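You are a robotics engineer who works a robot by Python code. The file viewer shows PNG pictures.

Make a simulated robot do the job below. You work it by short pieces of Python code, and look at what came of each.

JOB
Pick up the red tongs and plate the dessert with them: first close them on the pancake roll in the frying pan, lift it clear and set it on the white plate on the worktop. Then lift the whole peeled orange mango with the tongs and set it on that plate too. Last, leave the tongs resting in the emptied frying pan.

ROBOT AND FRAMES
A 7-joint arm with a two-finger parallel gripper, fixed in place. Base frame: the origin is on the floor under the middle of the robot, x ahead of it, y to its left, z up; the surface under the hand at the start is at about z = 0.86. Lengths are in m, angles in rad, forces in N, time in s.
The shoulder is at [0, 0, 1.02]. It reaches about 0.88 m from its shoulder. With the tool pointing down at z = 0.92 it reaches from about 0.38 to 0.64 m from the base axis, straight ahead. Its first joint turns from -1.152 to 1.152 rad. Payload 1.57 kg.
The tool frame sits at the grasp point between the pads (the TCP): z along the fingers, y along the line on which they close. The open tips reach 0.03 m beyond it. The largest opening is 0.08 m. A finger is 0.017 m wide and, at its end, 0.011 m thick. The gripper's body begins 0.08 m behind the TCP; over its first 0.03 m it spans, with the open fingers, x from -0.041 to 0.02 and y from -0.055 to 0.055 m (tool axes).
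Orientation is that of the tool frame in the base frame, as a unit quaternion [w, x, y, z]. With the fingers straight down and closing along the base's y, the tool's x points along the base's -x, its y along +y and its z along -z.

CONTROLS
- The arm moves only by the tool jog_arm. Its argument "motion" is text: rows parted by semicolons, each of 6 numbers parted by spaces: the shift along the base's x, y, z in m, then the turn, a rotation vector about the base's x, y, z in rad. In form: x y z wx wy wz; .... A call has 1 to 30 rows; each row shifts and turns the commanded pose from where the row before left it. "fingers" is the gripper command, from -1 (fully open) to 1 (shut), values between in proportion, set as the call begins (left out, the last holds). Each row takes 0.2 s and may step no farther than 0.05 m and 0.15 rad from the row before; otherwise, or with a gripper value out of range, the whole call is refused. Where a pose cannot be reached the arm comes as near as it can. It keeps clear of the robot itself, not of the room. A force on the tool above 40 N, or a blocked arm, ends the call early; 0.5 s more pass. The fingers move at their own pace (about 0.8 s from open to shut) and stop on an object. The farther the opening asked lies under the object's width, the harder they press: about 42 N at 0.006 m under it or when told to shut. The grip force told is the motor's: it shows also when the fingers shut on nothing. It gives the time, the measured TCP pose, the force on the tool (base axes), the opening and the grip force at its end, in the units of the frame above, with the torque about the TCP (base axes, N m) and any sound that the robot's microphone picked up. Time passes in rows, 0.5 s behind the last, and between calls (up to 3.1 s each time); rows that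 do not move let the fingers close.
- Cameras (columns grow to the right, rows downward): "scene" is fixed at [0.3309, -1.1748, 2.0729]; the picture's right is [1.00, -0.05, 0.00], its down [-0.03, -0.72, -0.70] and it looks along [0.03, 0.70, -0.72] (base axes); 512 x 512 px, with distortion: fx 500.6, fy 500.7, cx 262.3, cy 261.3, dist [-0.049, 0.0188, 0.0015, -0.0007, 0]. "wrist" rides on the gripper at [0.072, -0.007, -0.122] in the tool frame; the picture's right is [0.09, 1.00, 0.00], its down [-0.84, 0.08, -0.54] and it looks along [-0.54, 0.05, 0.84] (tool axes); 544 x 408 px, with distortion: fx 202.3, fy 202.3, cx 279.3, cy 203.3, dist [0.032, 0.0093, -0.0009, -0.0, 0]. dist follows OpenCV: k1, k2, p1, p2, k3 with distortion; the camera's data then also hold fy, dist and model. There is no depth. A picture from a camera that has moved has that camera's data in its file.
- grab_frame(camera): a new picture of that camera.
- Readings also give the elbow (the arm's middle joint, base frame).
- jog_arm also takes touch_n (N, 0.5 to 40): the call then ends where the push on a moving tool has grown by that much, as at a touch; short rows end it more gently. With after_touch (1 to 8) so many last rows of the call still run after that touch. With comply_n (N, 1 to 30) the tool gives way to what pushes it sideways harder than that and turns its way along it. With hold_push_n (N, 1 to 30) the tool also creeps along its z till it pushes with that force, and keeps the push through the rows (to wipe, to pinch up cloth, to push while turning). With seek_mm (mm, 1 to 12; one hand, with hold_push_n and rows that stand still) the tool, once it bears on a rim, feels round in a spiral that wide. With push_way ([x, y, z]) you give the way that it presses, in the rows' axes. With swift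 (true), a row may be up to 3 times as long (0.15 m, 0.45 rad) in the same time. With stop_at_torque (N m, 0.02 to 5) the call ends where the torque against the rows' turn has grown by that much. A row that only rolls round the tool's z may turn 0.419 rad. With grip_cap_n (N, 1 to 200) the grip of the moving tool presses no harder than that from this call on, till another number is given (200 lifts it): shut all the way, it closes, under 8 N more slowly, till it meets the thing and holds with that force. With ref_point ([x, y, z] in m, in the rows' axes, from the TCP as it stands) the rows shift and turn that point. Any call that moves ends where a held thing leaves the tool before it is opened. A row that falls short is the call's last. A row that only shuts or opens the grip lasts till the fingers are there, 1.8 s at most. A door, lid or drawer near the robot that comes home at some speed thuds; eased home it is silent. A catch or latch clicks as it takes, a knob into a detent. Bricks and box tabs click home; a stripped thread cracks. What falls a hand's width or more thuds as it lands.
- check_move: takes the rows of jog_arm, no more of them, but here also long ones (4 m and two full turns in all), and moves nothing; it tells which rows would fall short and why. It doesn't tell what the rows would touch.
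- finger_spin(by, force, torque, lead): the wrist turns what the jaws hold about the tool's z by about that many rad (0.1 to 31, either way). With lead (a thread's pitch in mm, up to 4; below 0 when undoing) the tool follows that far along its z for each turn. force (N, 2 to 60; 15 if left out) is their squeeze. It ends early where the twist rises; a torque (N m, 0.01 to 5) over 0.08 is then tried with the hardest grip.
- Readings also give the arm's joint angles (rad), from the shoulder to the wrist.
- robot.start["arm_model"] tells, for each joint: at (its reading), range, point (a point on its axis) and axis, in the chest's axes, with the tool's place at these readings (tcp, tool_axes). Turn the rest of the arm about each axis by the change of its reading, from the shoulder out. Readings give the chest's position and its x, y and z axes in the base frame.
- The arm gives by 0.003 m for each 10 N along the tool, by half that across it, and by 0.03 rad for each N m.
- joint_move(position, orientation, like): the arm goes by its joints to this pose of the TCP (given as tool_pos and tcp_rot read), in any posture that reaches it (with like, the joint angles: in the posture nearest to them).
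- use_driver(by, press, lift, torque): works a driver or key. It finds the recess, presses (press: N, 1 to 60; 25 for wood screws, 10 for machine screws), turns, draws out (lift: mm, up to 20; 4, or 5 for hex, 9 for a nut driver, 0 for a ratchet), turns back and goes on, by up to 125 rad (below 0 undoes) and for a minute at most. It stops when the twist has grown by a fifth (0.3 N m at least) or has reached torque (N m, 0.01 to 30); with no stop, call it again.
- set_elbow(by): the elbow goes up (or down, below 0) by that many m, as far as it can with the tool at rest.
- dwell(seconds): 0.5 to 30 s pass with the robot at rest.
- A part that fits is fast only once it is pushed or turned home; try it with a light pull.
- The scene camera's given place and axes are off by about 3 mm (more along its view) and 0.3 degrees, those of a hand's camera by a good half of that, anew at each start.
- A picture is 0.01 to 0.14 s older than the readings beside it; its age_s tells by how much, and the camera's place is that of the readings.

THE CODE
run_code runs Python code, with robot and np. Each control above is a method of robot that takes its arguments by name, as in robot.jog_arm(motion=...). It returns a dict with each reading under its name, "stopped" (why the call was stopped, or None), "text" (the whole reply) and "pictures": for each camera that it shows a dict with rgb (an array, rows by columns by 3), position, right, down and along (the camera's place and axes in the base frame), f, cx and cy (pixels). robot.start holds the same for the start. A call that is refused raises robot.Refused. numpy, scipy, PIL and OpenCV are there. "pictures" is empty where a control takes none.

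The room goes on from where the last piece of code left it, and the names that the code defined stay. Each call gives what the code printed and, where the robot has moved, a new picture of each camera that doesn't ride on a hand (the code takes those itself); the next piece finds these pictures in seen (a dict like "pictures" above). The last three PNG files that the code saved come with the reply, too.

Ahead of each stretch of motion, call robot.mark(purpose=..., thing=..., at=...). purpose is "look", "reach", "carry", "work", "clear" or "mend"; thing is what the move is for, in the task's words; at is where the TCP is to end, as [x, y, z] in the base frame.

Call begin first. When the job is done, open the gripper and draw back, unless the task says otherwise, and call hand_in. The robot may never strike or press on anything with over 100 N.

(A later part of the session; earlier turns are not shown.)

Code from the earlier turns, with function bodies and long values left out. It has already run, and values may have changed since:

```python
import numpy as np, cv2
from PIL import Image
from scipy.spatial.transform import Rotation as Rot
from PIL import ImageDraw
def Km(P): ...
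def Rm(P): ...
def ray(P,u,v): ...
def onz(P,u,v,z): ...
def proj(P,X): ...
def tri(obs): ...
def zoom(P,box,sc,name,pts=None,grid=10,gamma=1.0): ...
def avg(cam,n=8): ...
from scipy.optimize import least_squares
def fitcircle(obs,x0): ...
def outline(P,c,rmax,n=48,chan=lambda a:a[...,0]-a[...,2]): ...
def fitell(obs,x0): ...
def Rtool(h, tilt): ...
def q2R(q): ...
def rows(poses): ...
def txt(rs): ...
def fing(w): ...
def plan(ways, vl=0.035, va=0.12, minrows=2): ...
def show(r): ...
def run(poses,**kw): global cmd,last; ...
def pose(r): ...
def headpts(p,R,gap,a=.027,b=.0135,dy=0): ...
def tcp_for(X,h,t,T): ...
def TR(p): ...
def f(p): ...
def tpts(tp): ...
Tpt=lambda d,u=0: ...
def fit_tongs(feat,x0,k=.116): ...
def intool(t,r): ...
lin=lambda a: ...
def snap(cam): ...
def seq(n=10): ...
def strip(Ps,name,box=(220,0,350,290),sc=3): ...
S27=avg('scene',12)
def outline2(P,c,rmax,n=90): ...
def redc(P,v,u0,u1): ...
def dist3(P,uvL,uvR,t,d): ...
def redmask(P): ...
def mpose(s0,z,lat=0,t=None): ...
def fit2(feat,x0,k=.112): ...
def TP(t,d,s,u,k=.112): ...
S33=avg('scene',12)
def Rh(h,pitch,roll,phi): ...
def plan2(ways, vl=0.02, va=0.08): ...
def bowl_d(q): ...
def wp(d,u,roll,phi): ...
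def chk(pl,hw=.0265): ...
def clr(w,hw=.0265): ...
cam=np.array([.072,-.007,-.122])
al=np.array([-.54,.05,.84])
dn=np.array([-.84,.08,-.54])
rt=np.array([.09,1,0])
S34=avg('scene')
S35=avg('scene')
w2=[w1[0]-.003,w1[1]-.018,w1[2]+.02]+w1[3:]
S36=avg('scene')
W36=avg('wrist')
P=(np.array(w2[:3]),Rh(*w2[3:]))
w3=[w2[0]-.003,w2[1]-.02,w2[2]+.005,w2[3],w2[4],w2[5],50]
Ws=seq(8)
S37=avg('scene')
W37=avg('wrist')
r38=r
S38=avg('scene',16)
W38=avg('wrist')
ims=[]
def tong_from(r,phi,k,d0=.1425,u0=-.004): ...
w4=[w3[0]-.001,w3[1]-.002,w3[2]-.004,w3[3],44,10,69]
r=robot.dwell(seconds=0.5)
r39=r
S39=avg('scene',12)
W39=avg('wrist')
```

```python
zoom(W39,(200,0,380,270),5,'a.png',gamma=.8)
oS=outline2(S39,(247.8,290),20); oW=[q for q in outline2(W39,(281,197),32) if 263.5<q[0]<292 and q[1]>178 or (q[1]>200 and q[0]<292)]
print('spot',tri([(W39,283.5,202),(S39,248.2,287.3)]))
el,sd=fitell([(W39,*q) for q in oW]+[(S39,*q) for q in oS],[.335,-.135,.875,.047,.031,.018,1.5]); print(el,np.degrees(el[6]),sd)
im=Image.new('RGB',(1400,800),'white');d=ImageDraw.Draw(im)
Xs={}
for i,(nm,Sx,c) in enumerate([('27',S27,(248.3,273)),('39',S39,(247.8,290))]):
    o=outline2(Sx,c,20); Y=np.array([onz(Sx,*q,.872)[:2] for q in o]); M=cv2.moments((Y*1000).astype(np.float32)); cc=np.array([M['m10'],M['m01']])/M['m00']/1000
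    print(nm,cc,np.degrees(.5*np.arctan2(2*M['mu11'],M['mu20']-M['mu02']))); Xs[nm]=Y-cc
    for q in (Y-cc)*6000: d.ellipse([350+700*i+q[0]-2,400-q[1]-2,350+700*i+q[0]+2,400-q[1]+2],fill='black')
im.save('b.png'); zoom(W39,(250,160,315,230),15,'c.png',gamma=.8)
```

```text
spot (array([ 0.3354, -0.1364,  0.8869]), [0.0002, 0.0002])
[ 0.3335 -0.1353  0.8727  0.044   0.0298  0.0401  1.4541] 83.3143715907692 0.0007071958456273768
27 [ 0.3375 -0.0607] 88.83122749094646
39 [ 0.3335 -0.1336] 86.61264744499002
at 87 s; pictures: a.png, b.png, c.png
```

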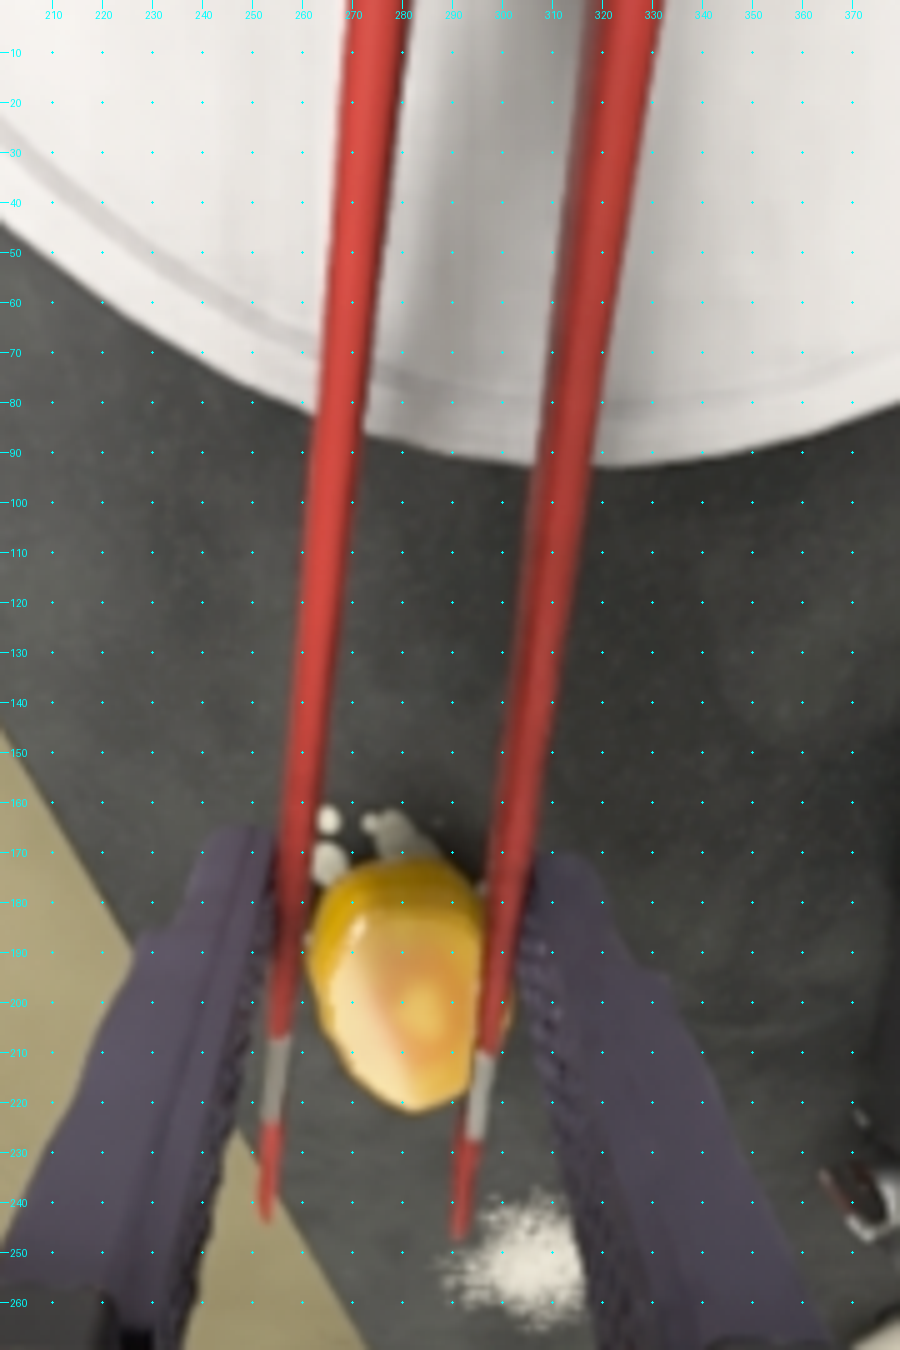

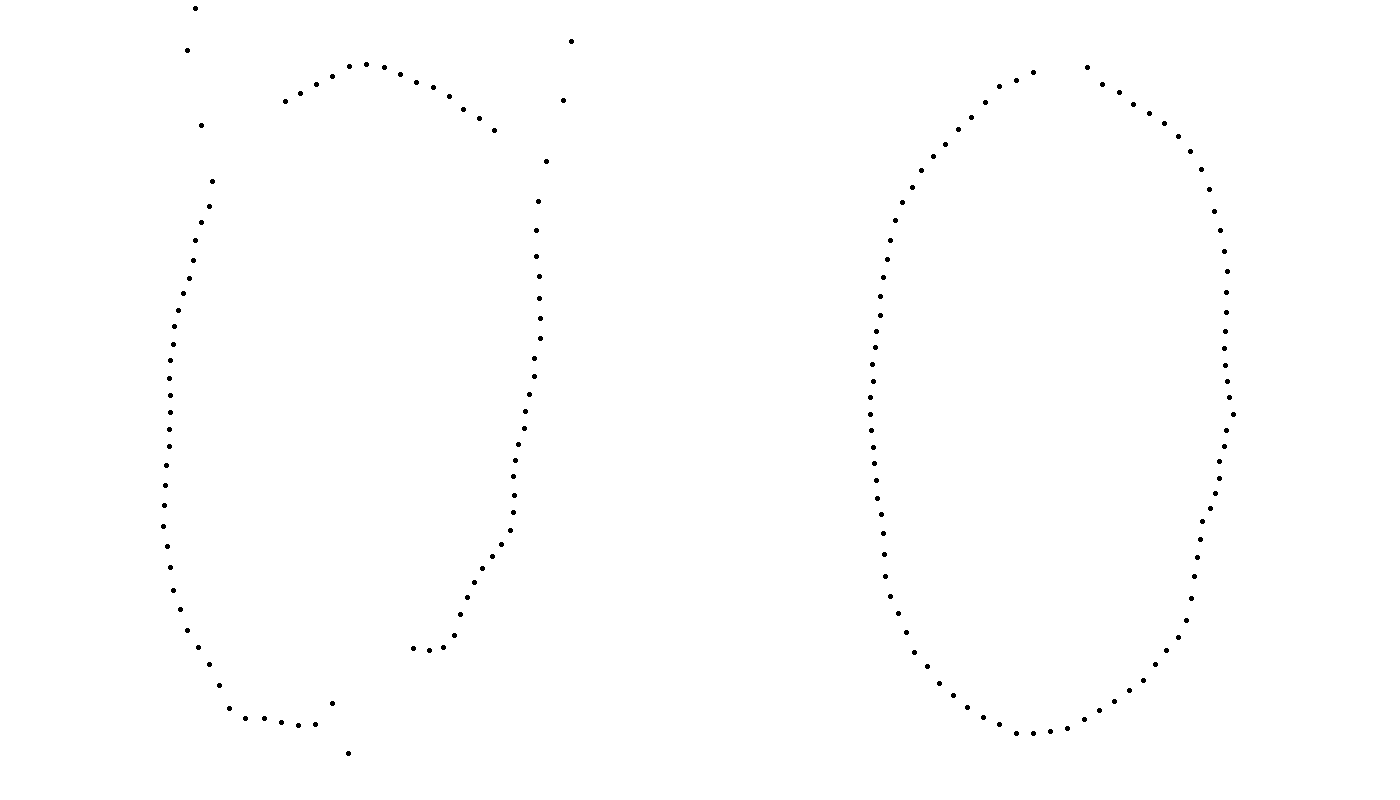

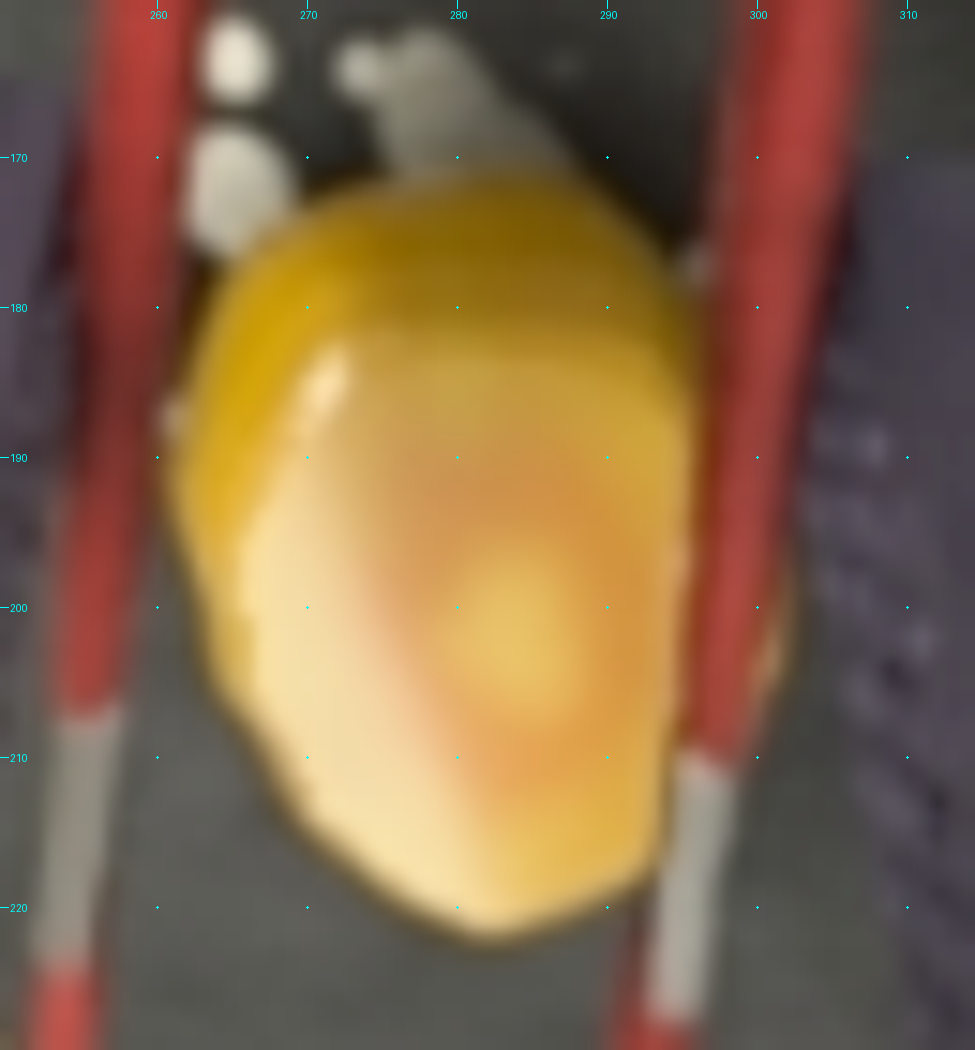

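```python
f39=[(W39,(255.3,207.3),(.161,-1,.011)),(W39,(296.7,210.5),(.161,1,.011)),(W39,(252.5,244),(.256,-1,.013)),(W39,(291.3,247.3),(.256,1,.013)),(W39,(253.8,224),(.207,-1,.009)),(W39,(294,227.5),(.207,1,.009)),
(S39,(242.3,244.3),(.161,-1,.008)),(S39,(253,245.7),(.161,1,.008)),(S39,(237.3,257.3),(.207,-1,.005)),(S39,(250.8,258.7),(.207,1,.005)),(S39,(232.8,273.7),(.264,-1,0)),(S39,(248.3,275.5),(.264,1,0))]
t39,e=fit_tongs(f39,[.38,.1,1.03,-108,18,8],.08); print(t39,e); h,a=intool(t39,r39)
p,R=pose(r39); print('corner in tongs',TR(t39).T@(p+R@[-.0085,0,.03]-t39[:3]))
for d0 in (.138,.1425,.147):
  for u0 in (-.006,-.003,0):
    s=least_squares(lambda x:np.concatenate([proj(P,tong_from(r39,x[0],x[1],d0,u0)(*q)+(R[:,1]*x[2]))[0]-uv for P,uv,q in f39[:4]+f39[6:]]),[29,.08,0]); print(d0,u0,s.x,round(s.cost,2))
def hand_at(corner,h,pitch,phi,d0=.1425,u0=-.003,roll=0):
    T=Rot.from_euler('ZYX',[h,pitch,roll],degrees=True).as_matrix(); hg=np.array(corner)-T@[.264,0,-.014]
    return [float(v) for v in hg+T@[d0,0,u0]-Rh(h,pitch,roll,phi)@[-.0085,0,.03]]+[h,pitch,roll,phi],hg,T
def clear_all(corner,h,pitch,phi):
    w,hg,T=hand_at(corner,h,pitch,phi); q=np.array(w[:3]);Q=Rh(*w[3:])
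    tg=[hg+T@[d,s_*(.009+.112*max(d,0)),-.015 if d<.01 else -.011] for d in np.arange(-.02,.15,.005) for s_ in(-1,1)]
    cm_=[q+Q@(cam+a*al+b*dn+c*rt) for a in(0,-.023) for b in(-.0125,.0125) for c in(-.0125,.0125)]
    bd=[q+Q@[.02,y,z] for y in(-.055,0,.055) for z in(-.08,-.1,-.125)]+[q+Q@[.04*np.cos(t),.04*np.sin(t),z] for t in np.linspace(0,6.28,12) for z in(-.13,-.16,-.22)]
    return [round(min(map(bowl_d,x))*1000) for x in(tg,cm_,bd)]
for h in (-93,-89,-85):
    print(h,[(pt,clear_all([.3335,-.135,.860],h,pt,29),clear_all([.3335,-.135,.860],h,pt,69)) for pt in (26,30,33,36)])
```

```text
[   0.3827    0.1077    1.0157 -106.4914   14.7831    6.5846    0.0814] [ 0.9  0.1 -0.1 -1.1 -0.8  0.2  0.4 -1.6  0.   2.  -0.3  0.2 -0.3 -0.
 -0.  -0.1 -0.1 -0.2 -0.  -0.  -0.9 -0.2 -0.2  0.   3.3]
hingeT [ 0.1157  0.0008 -0.0301] phi 26.365676537478702 d at front edge 0.13864629073626433 z there 0.03145566666211665 tipT [-0.1208  0.0019  0.0871]
corner in tongs [ 0.138  -0.0014  0.0013]
0.138 -0.006 [30.4277  0.0804  0.0021] 35.13
0.138 -0.003 [28.6059  0.0804  0.002 ] 12.58
0.138 0 [26.7875  0.0804  0.002 ] 3.18
0.1425 -0.006 [29.8479  0.0786  0.0019] 25.95
0.1425 -0.003 [28.0107  0.0786  0.0018] 12.3
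0.1425 0 [26.1666  0.0786  0.0018] 12.88
0.147 -0.006 [29.327   0.0767  0.0017] 36.13
0.147 -0.003 [27.4846  0.0768  0.0016] 33.64
0.147 0 [25.6201  0.0769  0.0016] 46.54
-93 [(26, [-13, 87, 65], [-13, -10, 8]), (30, [-2, 101, 80], [-2, 9, 21]), (33, [6, 111, 91], [6, 22, 31]), (36, [17, 121, 101], [17, 35, 41])]
-89 [(26, [-10, 87, 64], [-10, -10, 8]), (30, [1, 101, 78], [1, 9, 21]), (33, [10, 112, 89], [10, 22, 31]), (36, [20, 122, 99], [20, 35, 41])]
-85 [(26, [-5, 87, 63], [-5, -10, 8]), (30, [6, 102, 77], [6, 9, 21]), (33, [16, 113, 88], [16, 22, 31]), (36, [26, 124, 98], [26, 35, 41])]
at 87 s; pictures: none, as the robot has not moved
```

```python
hm=-91;pt=33;phi=26.5;D0=.139;U0=.001
am=np.array([np.cos(np.radians(hm)),np.sin(np.radians(hm)),0]); nm_=np.array([-am[1],am[0],0]); cm=np.array([.3335,-.135,.861])
def mp(s0,back=0,lat=0,z=0,ph=None):
    w,hg,T=hand_at(cm+s0*am+(lat-.002)*nm_+[0,0,z],hm,pt,phi if ph is None else ph,D0,U0); w[:3]=[float(v) for v in np.array(w[:3])-back*T[:,0]]; return w
# present pose in the same parameters
pc,Rc=pose(r39); cmd=[pc,Rc]
eul=Rot.from_matrix(Rc@Rtool(0,phi).T).as_euler('ZYX',degrees=True); wc=list(pc)+list(eul)+[phi]; print(np.array(wc))
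n1=mp(.004,.045); print(np.array(n1))
robot.mark(purpose='mend',thing='mango',at=mp(.004)[:3])
pl=plan2([wc,n1],vl=.01,va=.06)
r=run(pl,fingers=fing(.0434))
r40=r;snap('scene');S40=avg('scene',12);W40=avg('wrist',12)
zoom(W40,(200,0,380,270),5,'a.png',gamma=.8)
zoom(S40,(215,205,285,310),12,'b.png',gamma=.8)
zoom(W40,(230,195,315,275),14,'c.png',gamma=.8)
```

```text
[   0.3443   -0.0053    1.009  -106.7167   14.95      8.1203   26.5   ]
[  0.3339   0.0005   0.9969 -91.      33.       0.      26.5   ]
time: 89.1
tool_pos: [0.3333, -0.0005, 0.9972]
tcp_rot: [-0.041, 0.712, 0.7, 0.041]
ft_force: [0.0, -0.3, -1.7]
ft_torque: [-0.03, -0.02, -0.01]
gripper_width: 0.0415
finger_force: 2.3
joint angles: [0.077, -0.077, 0.468, 1.81, 0.143, 0.953, 1.429]
elbow: [0.0831, -0.007, 1.3632]
joints allow a turn about the tool's z of: [1.571, -4.363]
chest position: [-0.0004, -0.0001, 1.0202]
chest axes: [[1.0, 0.0, 0.0], [0.0, 1.0, 0.0], [0.0, 0.0, 1.0]]
err [-0.0006 -0.001   0.0003] [0.0026 0.0009 0.0005]
at 89 s; pictures: scene, a.png, b.png, c.png
```

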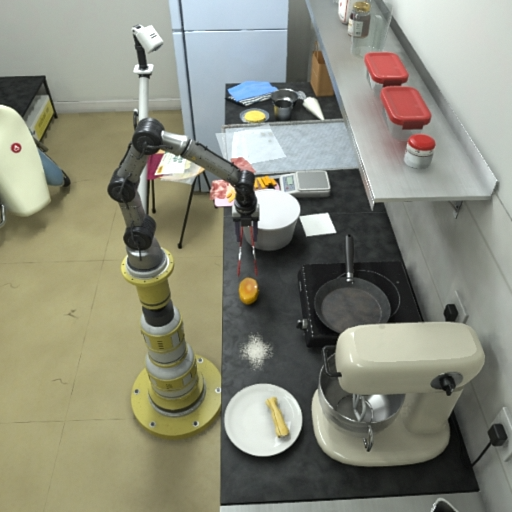

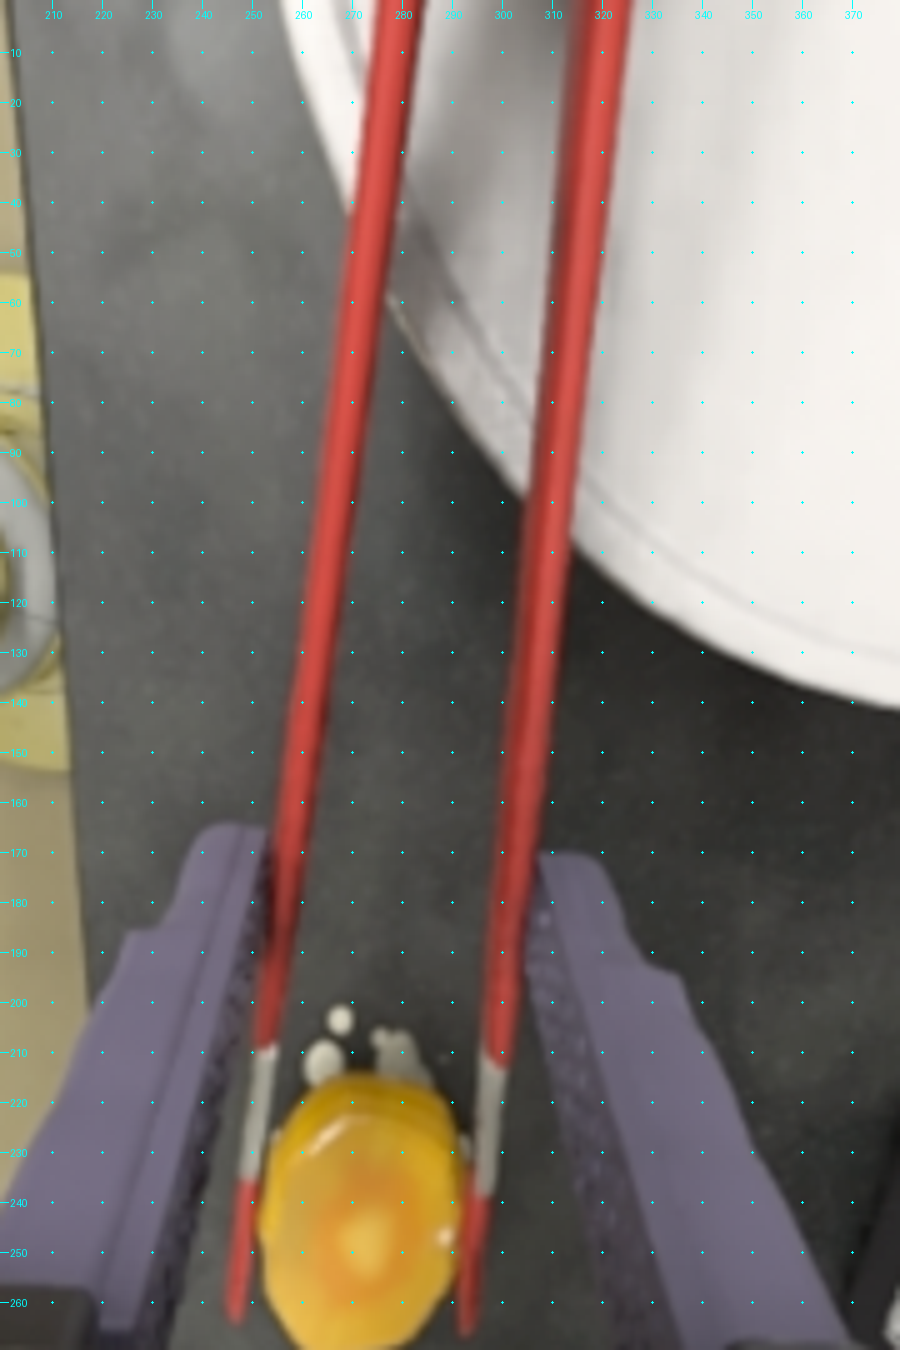

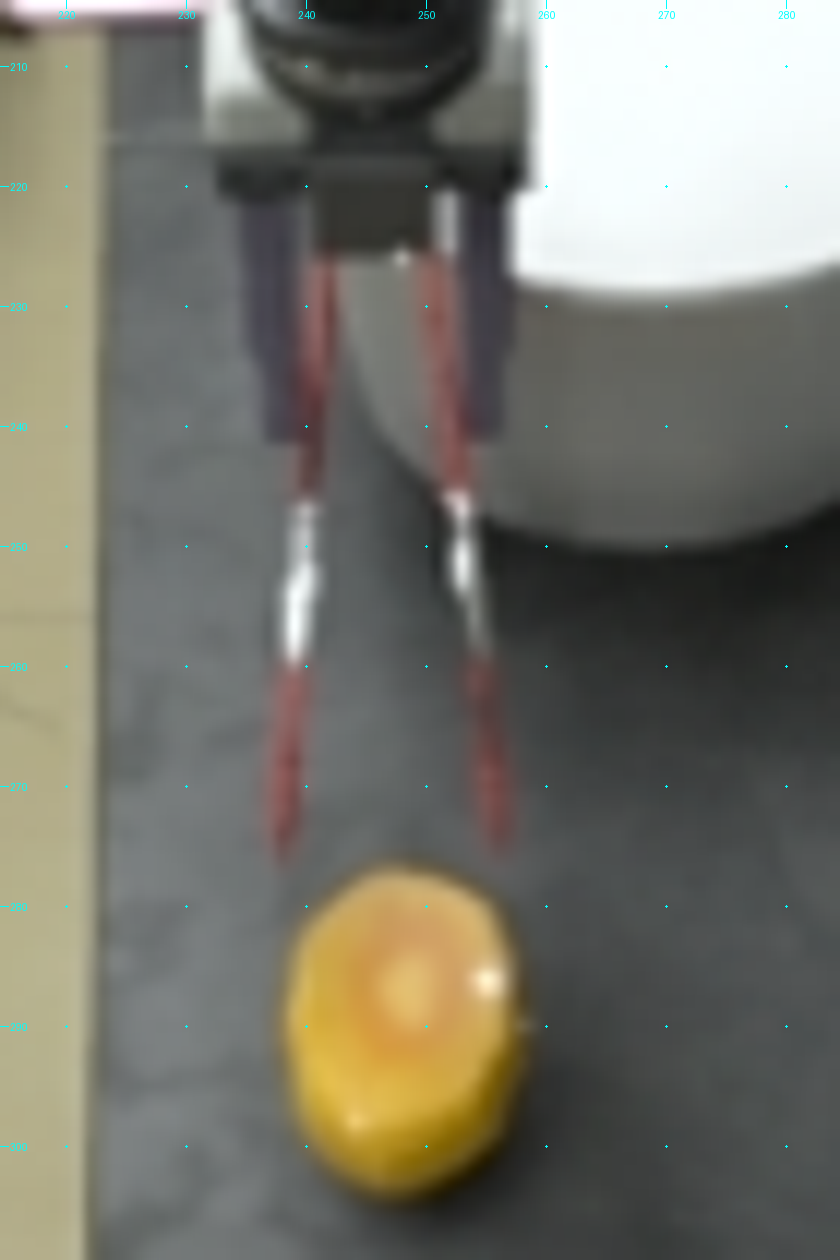

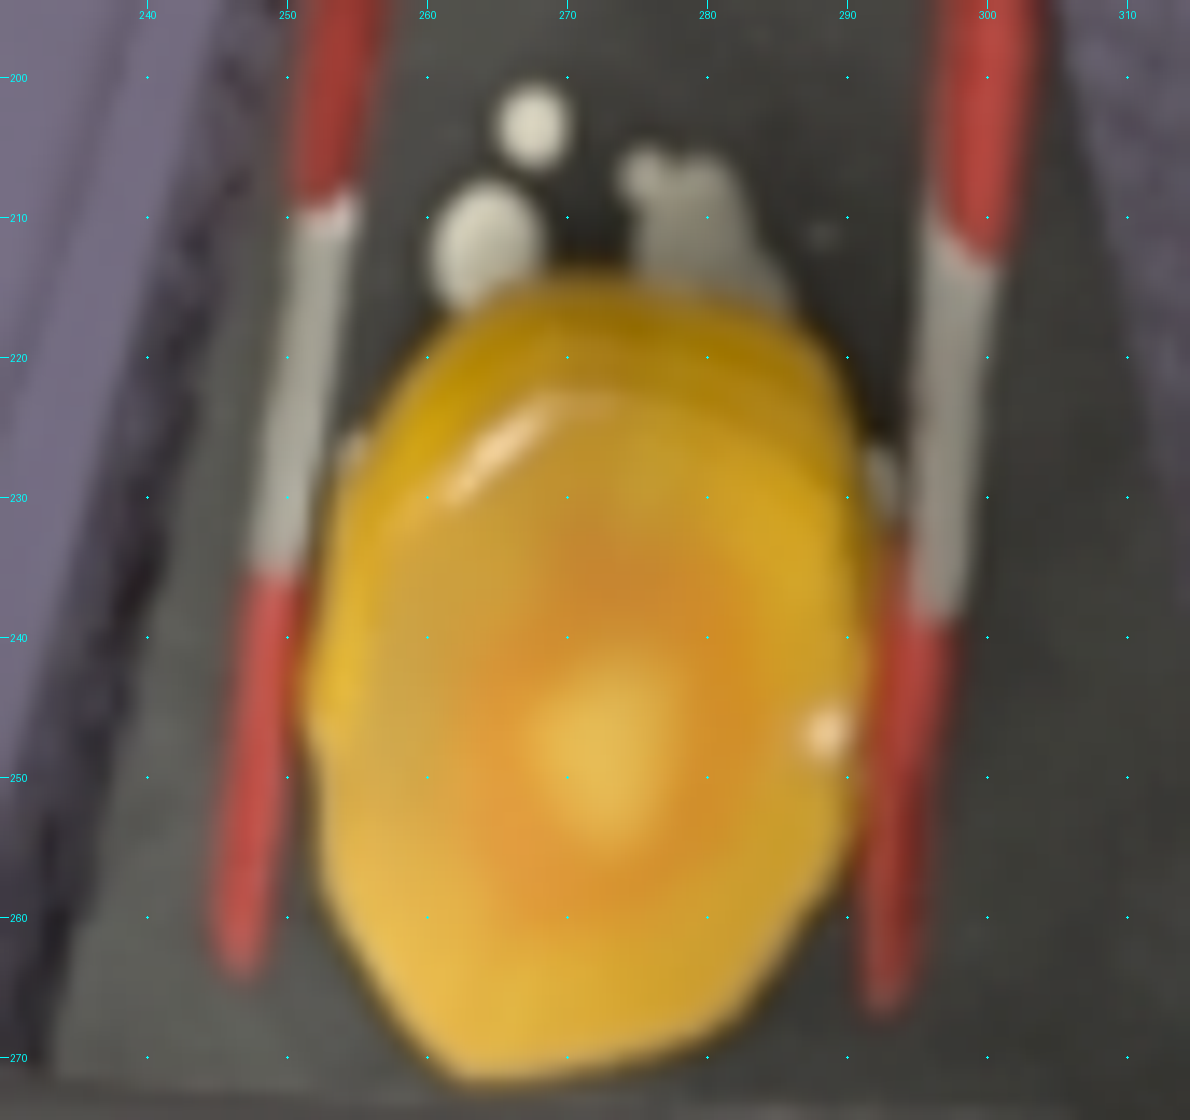

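```python
def fit_hand(r,feat,x0):
    p,R=pose(r)
    def mk(x):
        F=tong_from(r,x[0],x[1],x[2],x[3]); return lambda d,s,u: F(d,s,u)+R[:,1]*(x[4]+x[5]*(d-.14))
    s=least_squares(lambda x:np.concatenate([(proj(P,mk(x)(*q))[0]-uv)*(0.25 if (q[0]<.03 and P['f']<300) else 1) for P,uv,q in feat]),list(x0)+[0,0]); return s.x,mk(s.x),np.round(s.fun,1)
f40=[(W40,(252.7,209.3),(.161,-1,.011)),(W40,(298.7,212.5),(.161,1,.011)),(W40,(246.5,264),(.258,-1,.012)),(W40,(292.7,266.7),(.258,1,.012)),
(S40,(240,246),(.161,-1,.008)),(S40,(252.7,245.3),(.161,1,.008)),(S40,(238.9,259.7),(.207,-1,.005)),(S40,(254.4,259.3),(.207,1,.005)),(S40,(237.8,276.3),(.264,-1,0)),(S40,(256,276),(.264,1,0))]
x40,F40,e=fit_hand(r40,f40,[16,.09,.139,0]); print(x40,e)
x39,F39,e=fit_hand(r39,f39[:4]+f39[6:],[26,.09,.139,0]); print(x39,e)
for F,r_ in((F40,r40),(F39,r39)):
    print('corner',F(.264,0,-.014),'hinge',F(0,0,-.015),'rim gap',min((round(bowl_d(F(d,1,-.011)+[.002,0,0]),4),round(d,3)) for d in np.arange(0,.14,.002)))
print('head cc',dist3(S40,(redc(S40,268,234,243),268),(redc(S40,268,251,260),268),np.r_[F40(0,0,0),-91,21,0],.236))
A=onz(W40,251.6,244,.874);B=onz(W40,291.6,243,.874); print(A,B,(A+B)/2,np.linalg.norm(A-B))
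for pt_ in (28,29,30,31,32): print(pt_,clear_all(cm+.004*am-[0,0,.0005],hm,pt_,26))
```

```text
[11.7733  0.0911  0.1393  0.004  -0.0004  0.0017] [ 0.9  0.  -0.5  0.1 -0.2 -0.1  0.7  0.  -0.4 -0.1 -0.5  0.3 -0.5 -0.4
 -0.5 -0.3 -0.8  0.2 -0.   0.1]
[26.1831  0.0806  0.1376  0.001   0.0012  0.0148] [ 0.8  0.1 -0.6 -0.1 -0.1  0.2  0.7 -0.5 -0.6  0.1 -0.2 -0.2 -0.1 -0.2
 -0.1 -0.1 -1.1 -0.1 -0.2  0. ]
corner [ 0.3311 -0.1181  0.91  ] hinge [0.3349 0.1327 0.9924] rim gap (np.float64(-0.0037), np.float64(0.074))
corner [ 0.314  -0.1351  0.9356] hinge [0.3842 0.1109 1.0008] rim gap (np.float64(0.0115), np.float64(0.074))
head cc 0.05370053788350972
[ 0.3016 -0.1383  0.874 ] [ 0.363  -0.1325  0.874 ] [ 0.3323 -0.1354  0.874 ] 0.061673173130383716
28 [-6, 99, 79]
29 [-2, 103, 82]
30 [1, 107, 86]
31 [3, 110, 90]
32 [7, 114, 93]
at 89 s; pictures: none, as the robot has not moved
```

```python
from scipy.optimize import brentq
cm=np.array([.3328,-.1352,.8595]); hm=-92; am=np.array([np.cos(np.radians(hm)),np.sin(np.radians(hm)),0]); nm_=np.array([-am[1],am[0],0])
def lean(s0):
    def g(pt_):
        w,hg,T=hand_at(cm+s0*am,hm,pt_,20)
        return min(bowl_d(hg+T@[d,.0075+.11*d,-.011]) for d in np.arange(0,.14,.002))+.0025
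    return brentq(g,20,45)
def lp(s0,tilt,d0=.139,u0=.002):
    pt_=lean(s0); return hand_at(cm+s0*am,hm,pt_,pt_+tilt,d0,u0)[0]
for s0 in(-.024,0,.008): print(s0,np.array(lp(s0,-4)))
n2=lp(-.024,-4)
r=run(plan2([n1,n2],vl=.007,va=.05),fingers=fing(.0445))
r41=r;snap('scene');S41=avg('scene',12);W41=avg('wrist',12)
zoom(W41,(200,0,380,270),5,'a.png',gamma=.8)
zoom(S41,(215,205,285,310),12,'b.png',gamma=.8)
zoom(W41,(230,195,315,275),14,'c.png',gamma=.8)
```

```text
-0.024 [  0.3372  -0.0097   0.9726 -92.      33.6744   0.      29.6744]
0 [  0.3365  -0.0286   0.9663 -92.      29.9708   0.      25.9708]
0.008 [  0.3363  -0.0351   0.9643 -92.      28.8296   0.      24.8296]
time: 90.8
tool_pos: [0.3369, -0.0106, 0.9741]
tcp_rot: [-0.025, 0.72, 0.693, 0.026]
ft_force: [-0.4, 0.4, 0.1]
ft_torque: [0.02, -0.04, 0.03]
gripper_width: 0.0433
finger_force: 3.8
joint angles: [0.077, -0.054, 0.503, 1.822, 0.093, 0.874, 1.47]
elbow: [0.0976, -0.0092, 1.3574]
joints allow a turn about the tool's z of: [1.396, -4.363]
chest position: [-0.0004, -0.0001, 1.0202]
chest axes: [[1.0, 0.0, 0.0], [0.0, 1.0, 0.0], [0.0, 0.0, 1.0]]
err [-0.0003 -0.0009  0.0015] [ 0.0023 -0.0001 -0.0033]
at 91 s; pictures: scene, a.png, b.png, c.png
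```

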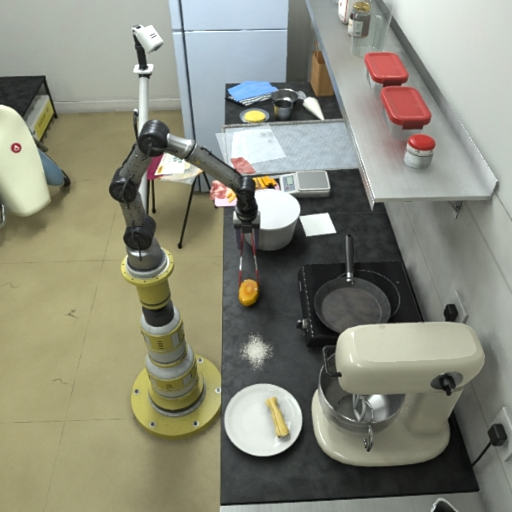

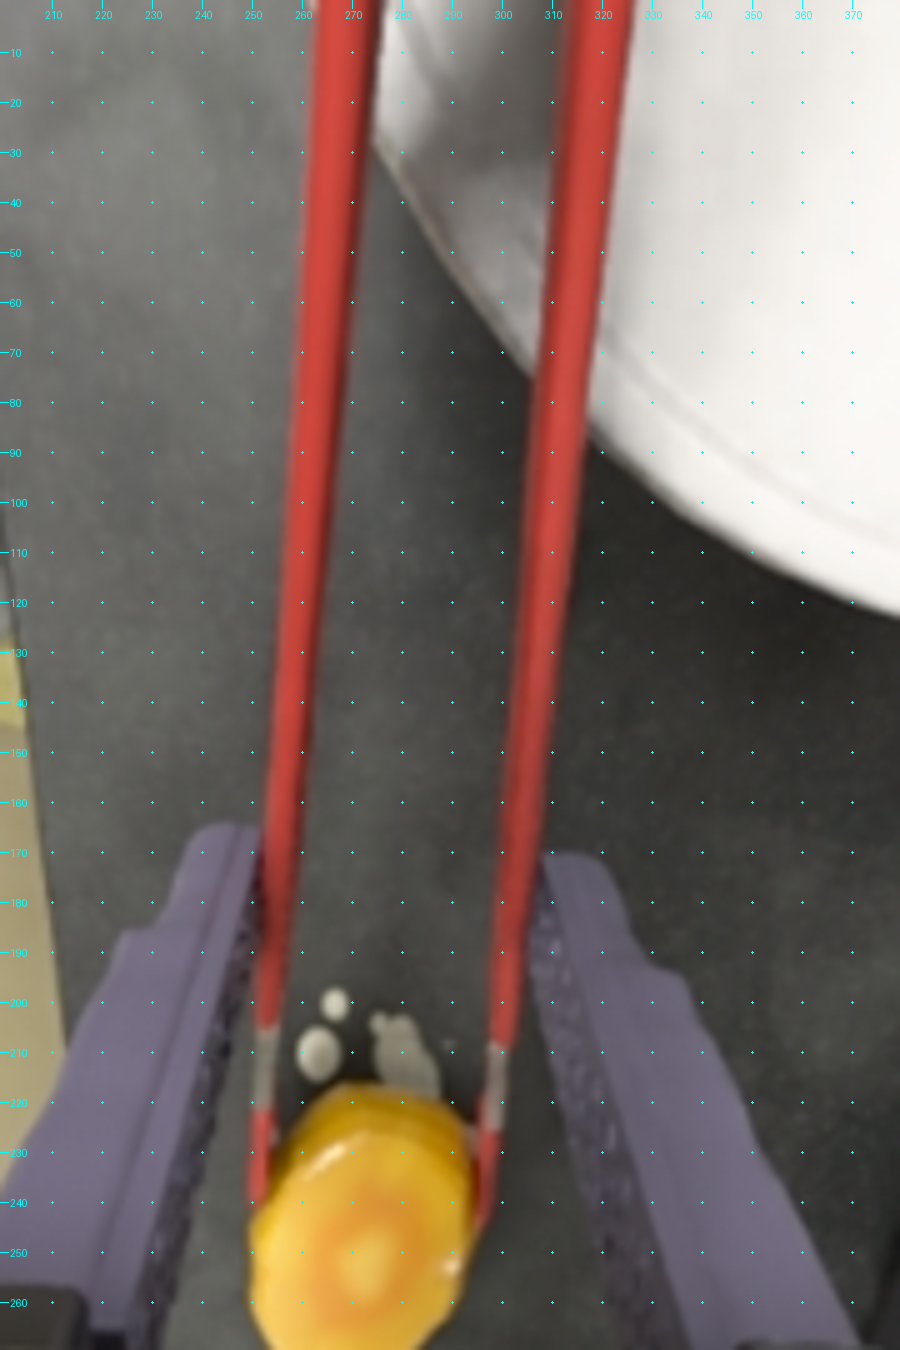

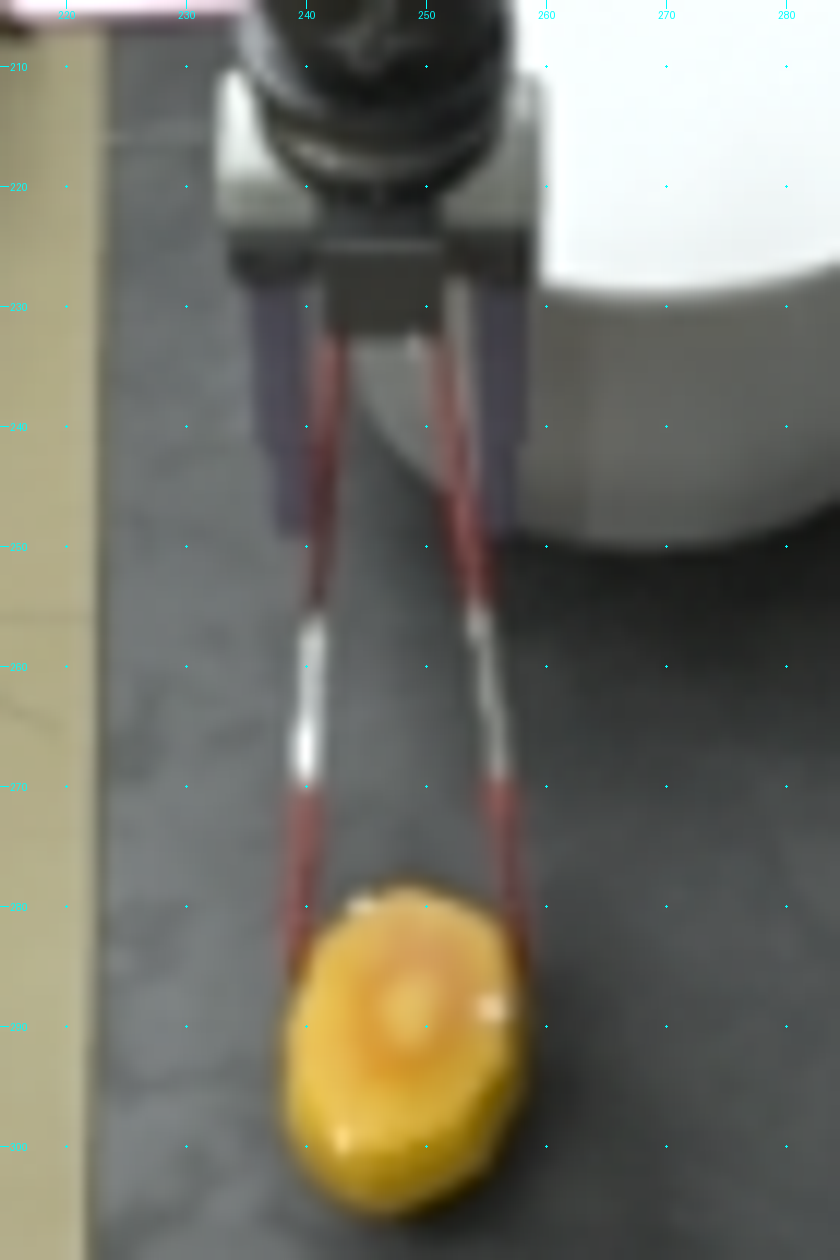

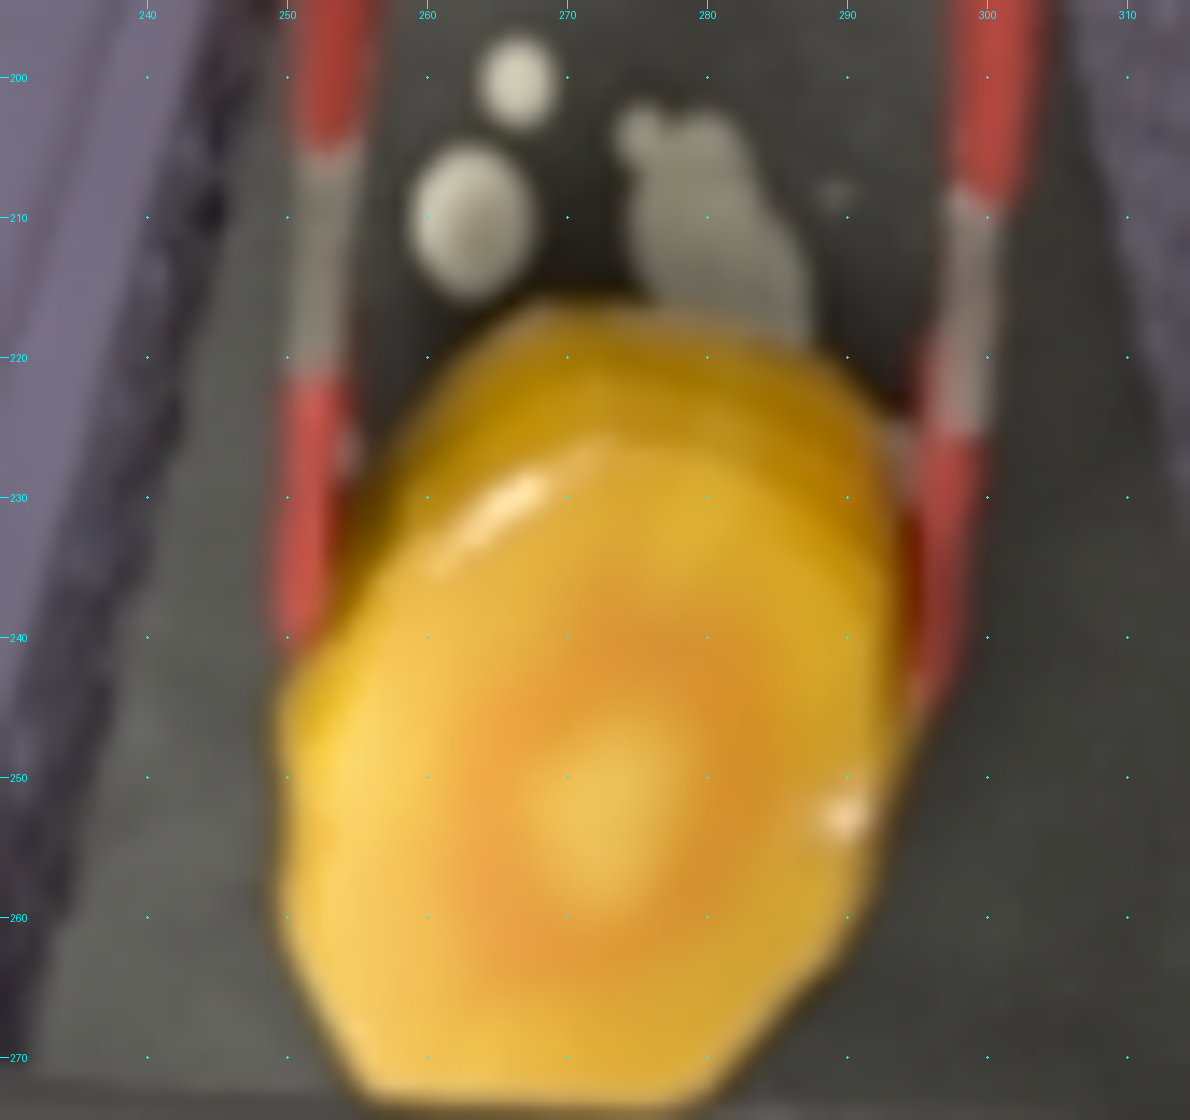

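```python
S=avg('scene',6);W=avg('wrist',6)
Image.fromarray(S['rgb']).resize((1024,1024),Image.BICUBIC).save('a.png')
Image.fromarray(W['rgb']).resize((1088,816),Image.BICUBIC).save('b.png')
print(proj(S,[[.333,-.142,.87],[.337,-.01,.974]]),proj(W,[[.333,-.142,.87]]))
zoom(S,(200,150,320,290),8,'c.png')
```

```text
[[247.6325 292.2177]
 [247.1085 239.5387]] [[271.4248 244.6094]]
at 91 s; pictures: a.png, b.png, c.png
```

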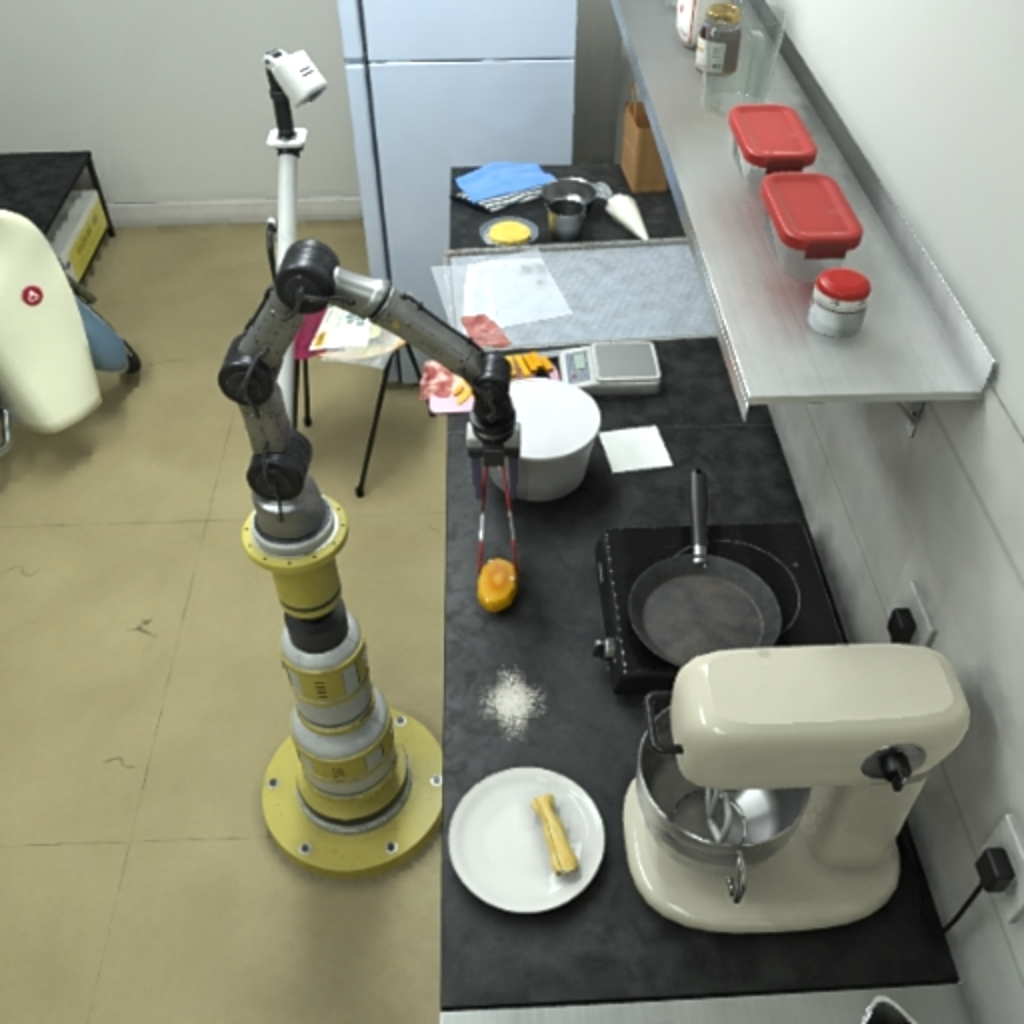

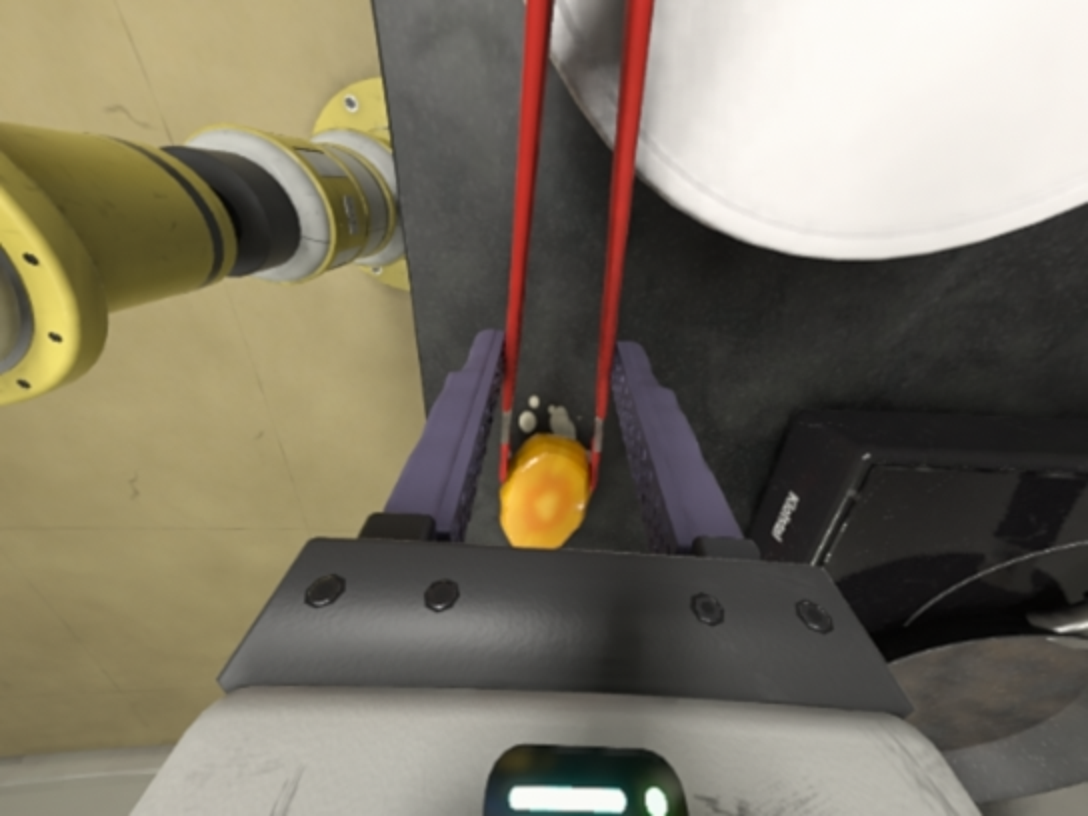

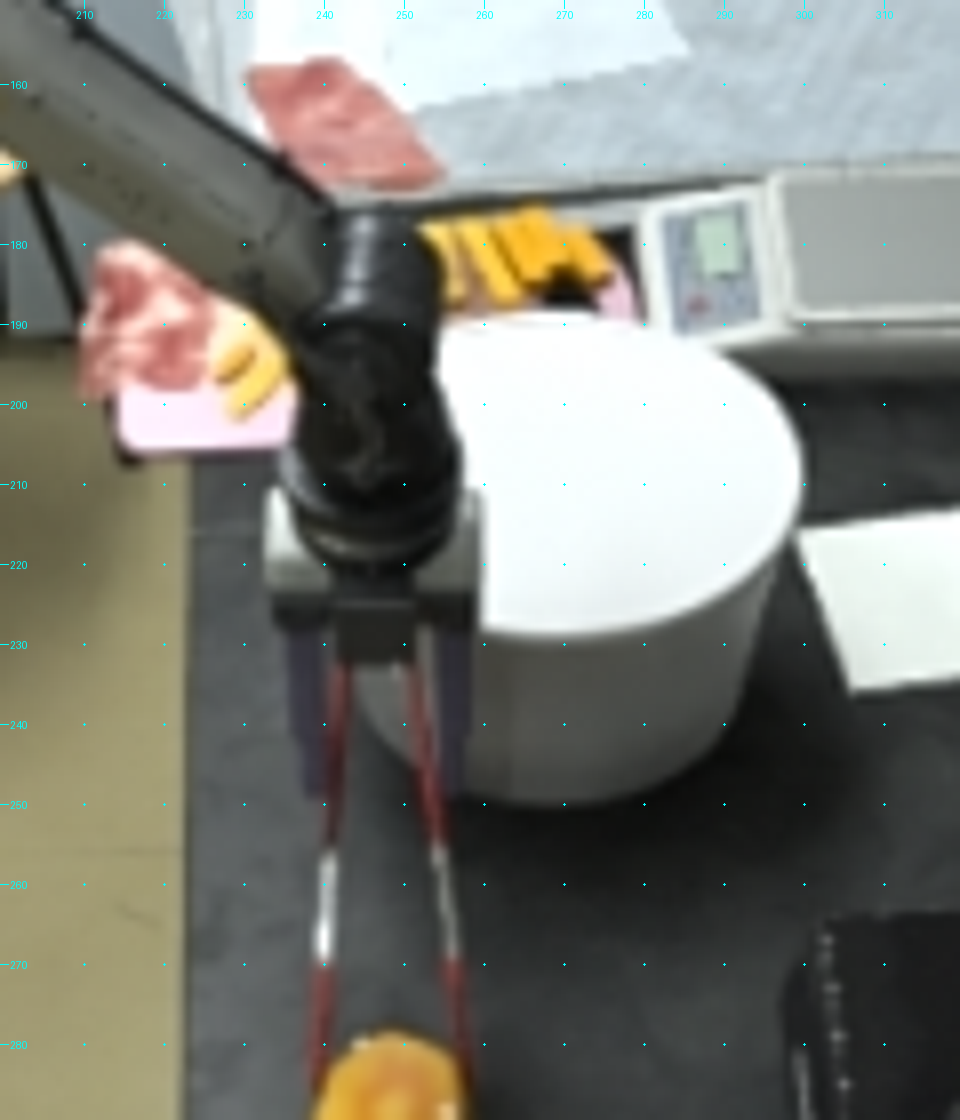

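```python
zoom(W,(225,150,335,285),8,'a.png',gamma=.8)
zoom(S,(225,255,275,315),16,'b.png',gamma=.8,grid=5)
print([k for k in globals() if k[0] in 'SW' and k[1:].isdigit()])
print(n2,cmd)
```

```text
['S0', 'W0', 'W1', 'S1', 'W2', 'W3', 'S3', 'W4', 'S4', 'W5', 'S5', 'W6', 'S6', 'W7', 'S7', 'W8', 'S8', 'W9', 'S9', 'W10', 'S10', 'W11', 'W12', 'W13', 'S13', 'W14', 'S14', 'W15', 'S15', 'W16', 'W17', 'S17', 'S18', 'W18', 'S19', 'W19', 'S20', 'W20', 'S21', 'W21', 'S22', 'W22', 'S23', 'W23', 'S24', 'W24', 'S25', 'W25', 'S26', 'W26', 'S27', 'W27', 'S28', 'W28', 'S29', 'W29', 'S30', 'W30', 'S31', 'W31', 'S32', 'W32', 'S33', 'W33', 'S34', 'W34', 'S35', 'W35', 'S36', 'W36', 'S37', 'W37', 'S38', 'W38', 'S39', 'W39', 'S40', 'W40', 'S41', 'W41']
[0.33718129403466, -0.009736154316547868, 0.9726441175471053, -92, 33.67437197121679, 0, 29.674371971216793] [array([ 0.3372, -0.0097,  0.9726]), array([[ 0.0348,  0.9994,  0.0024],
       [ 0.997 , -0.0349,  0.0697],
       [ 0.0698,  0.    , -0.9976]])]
at 91 s; pictures: a.png, b.png
```

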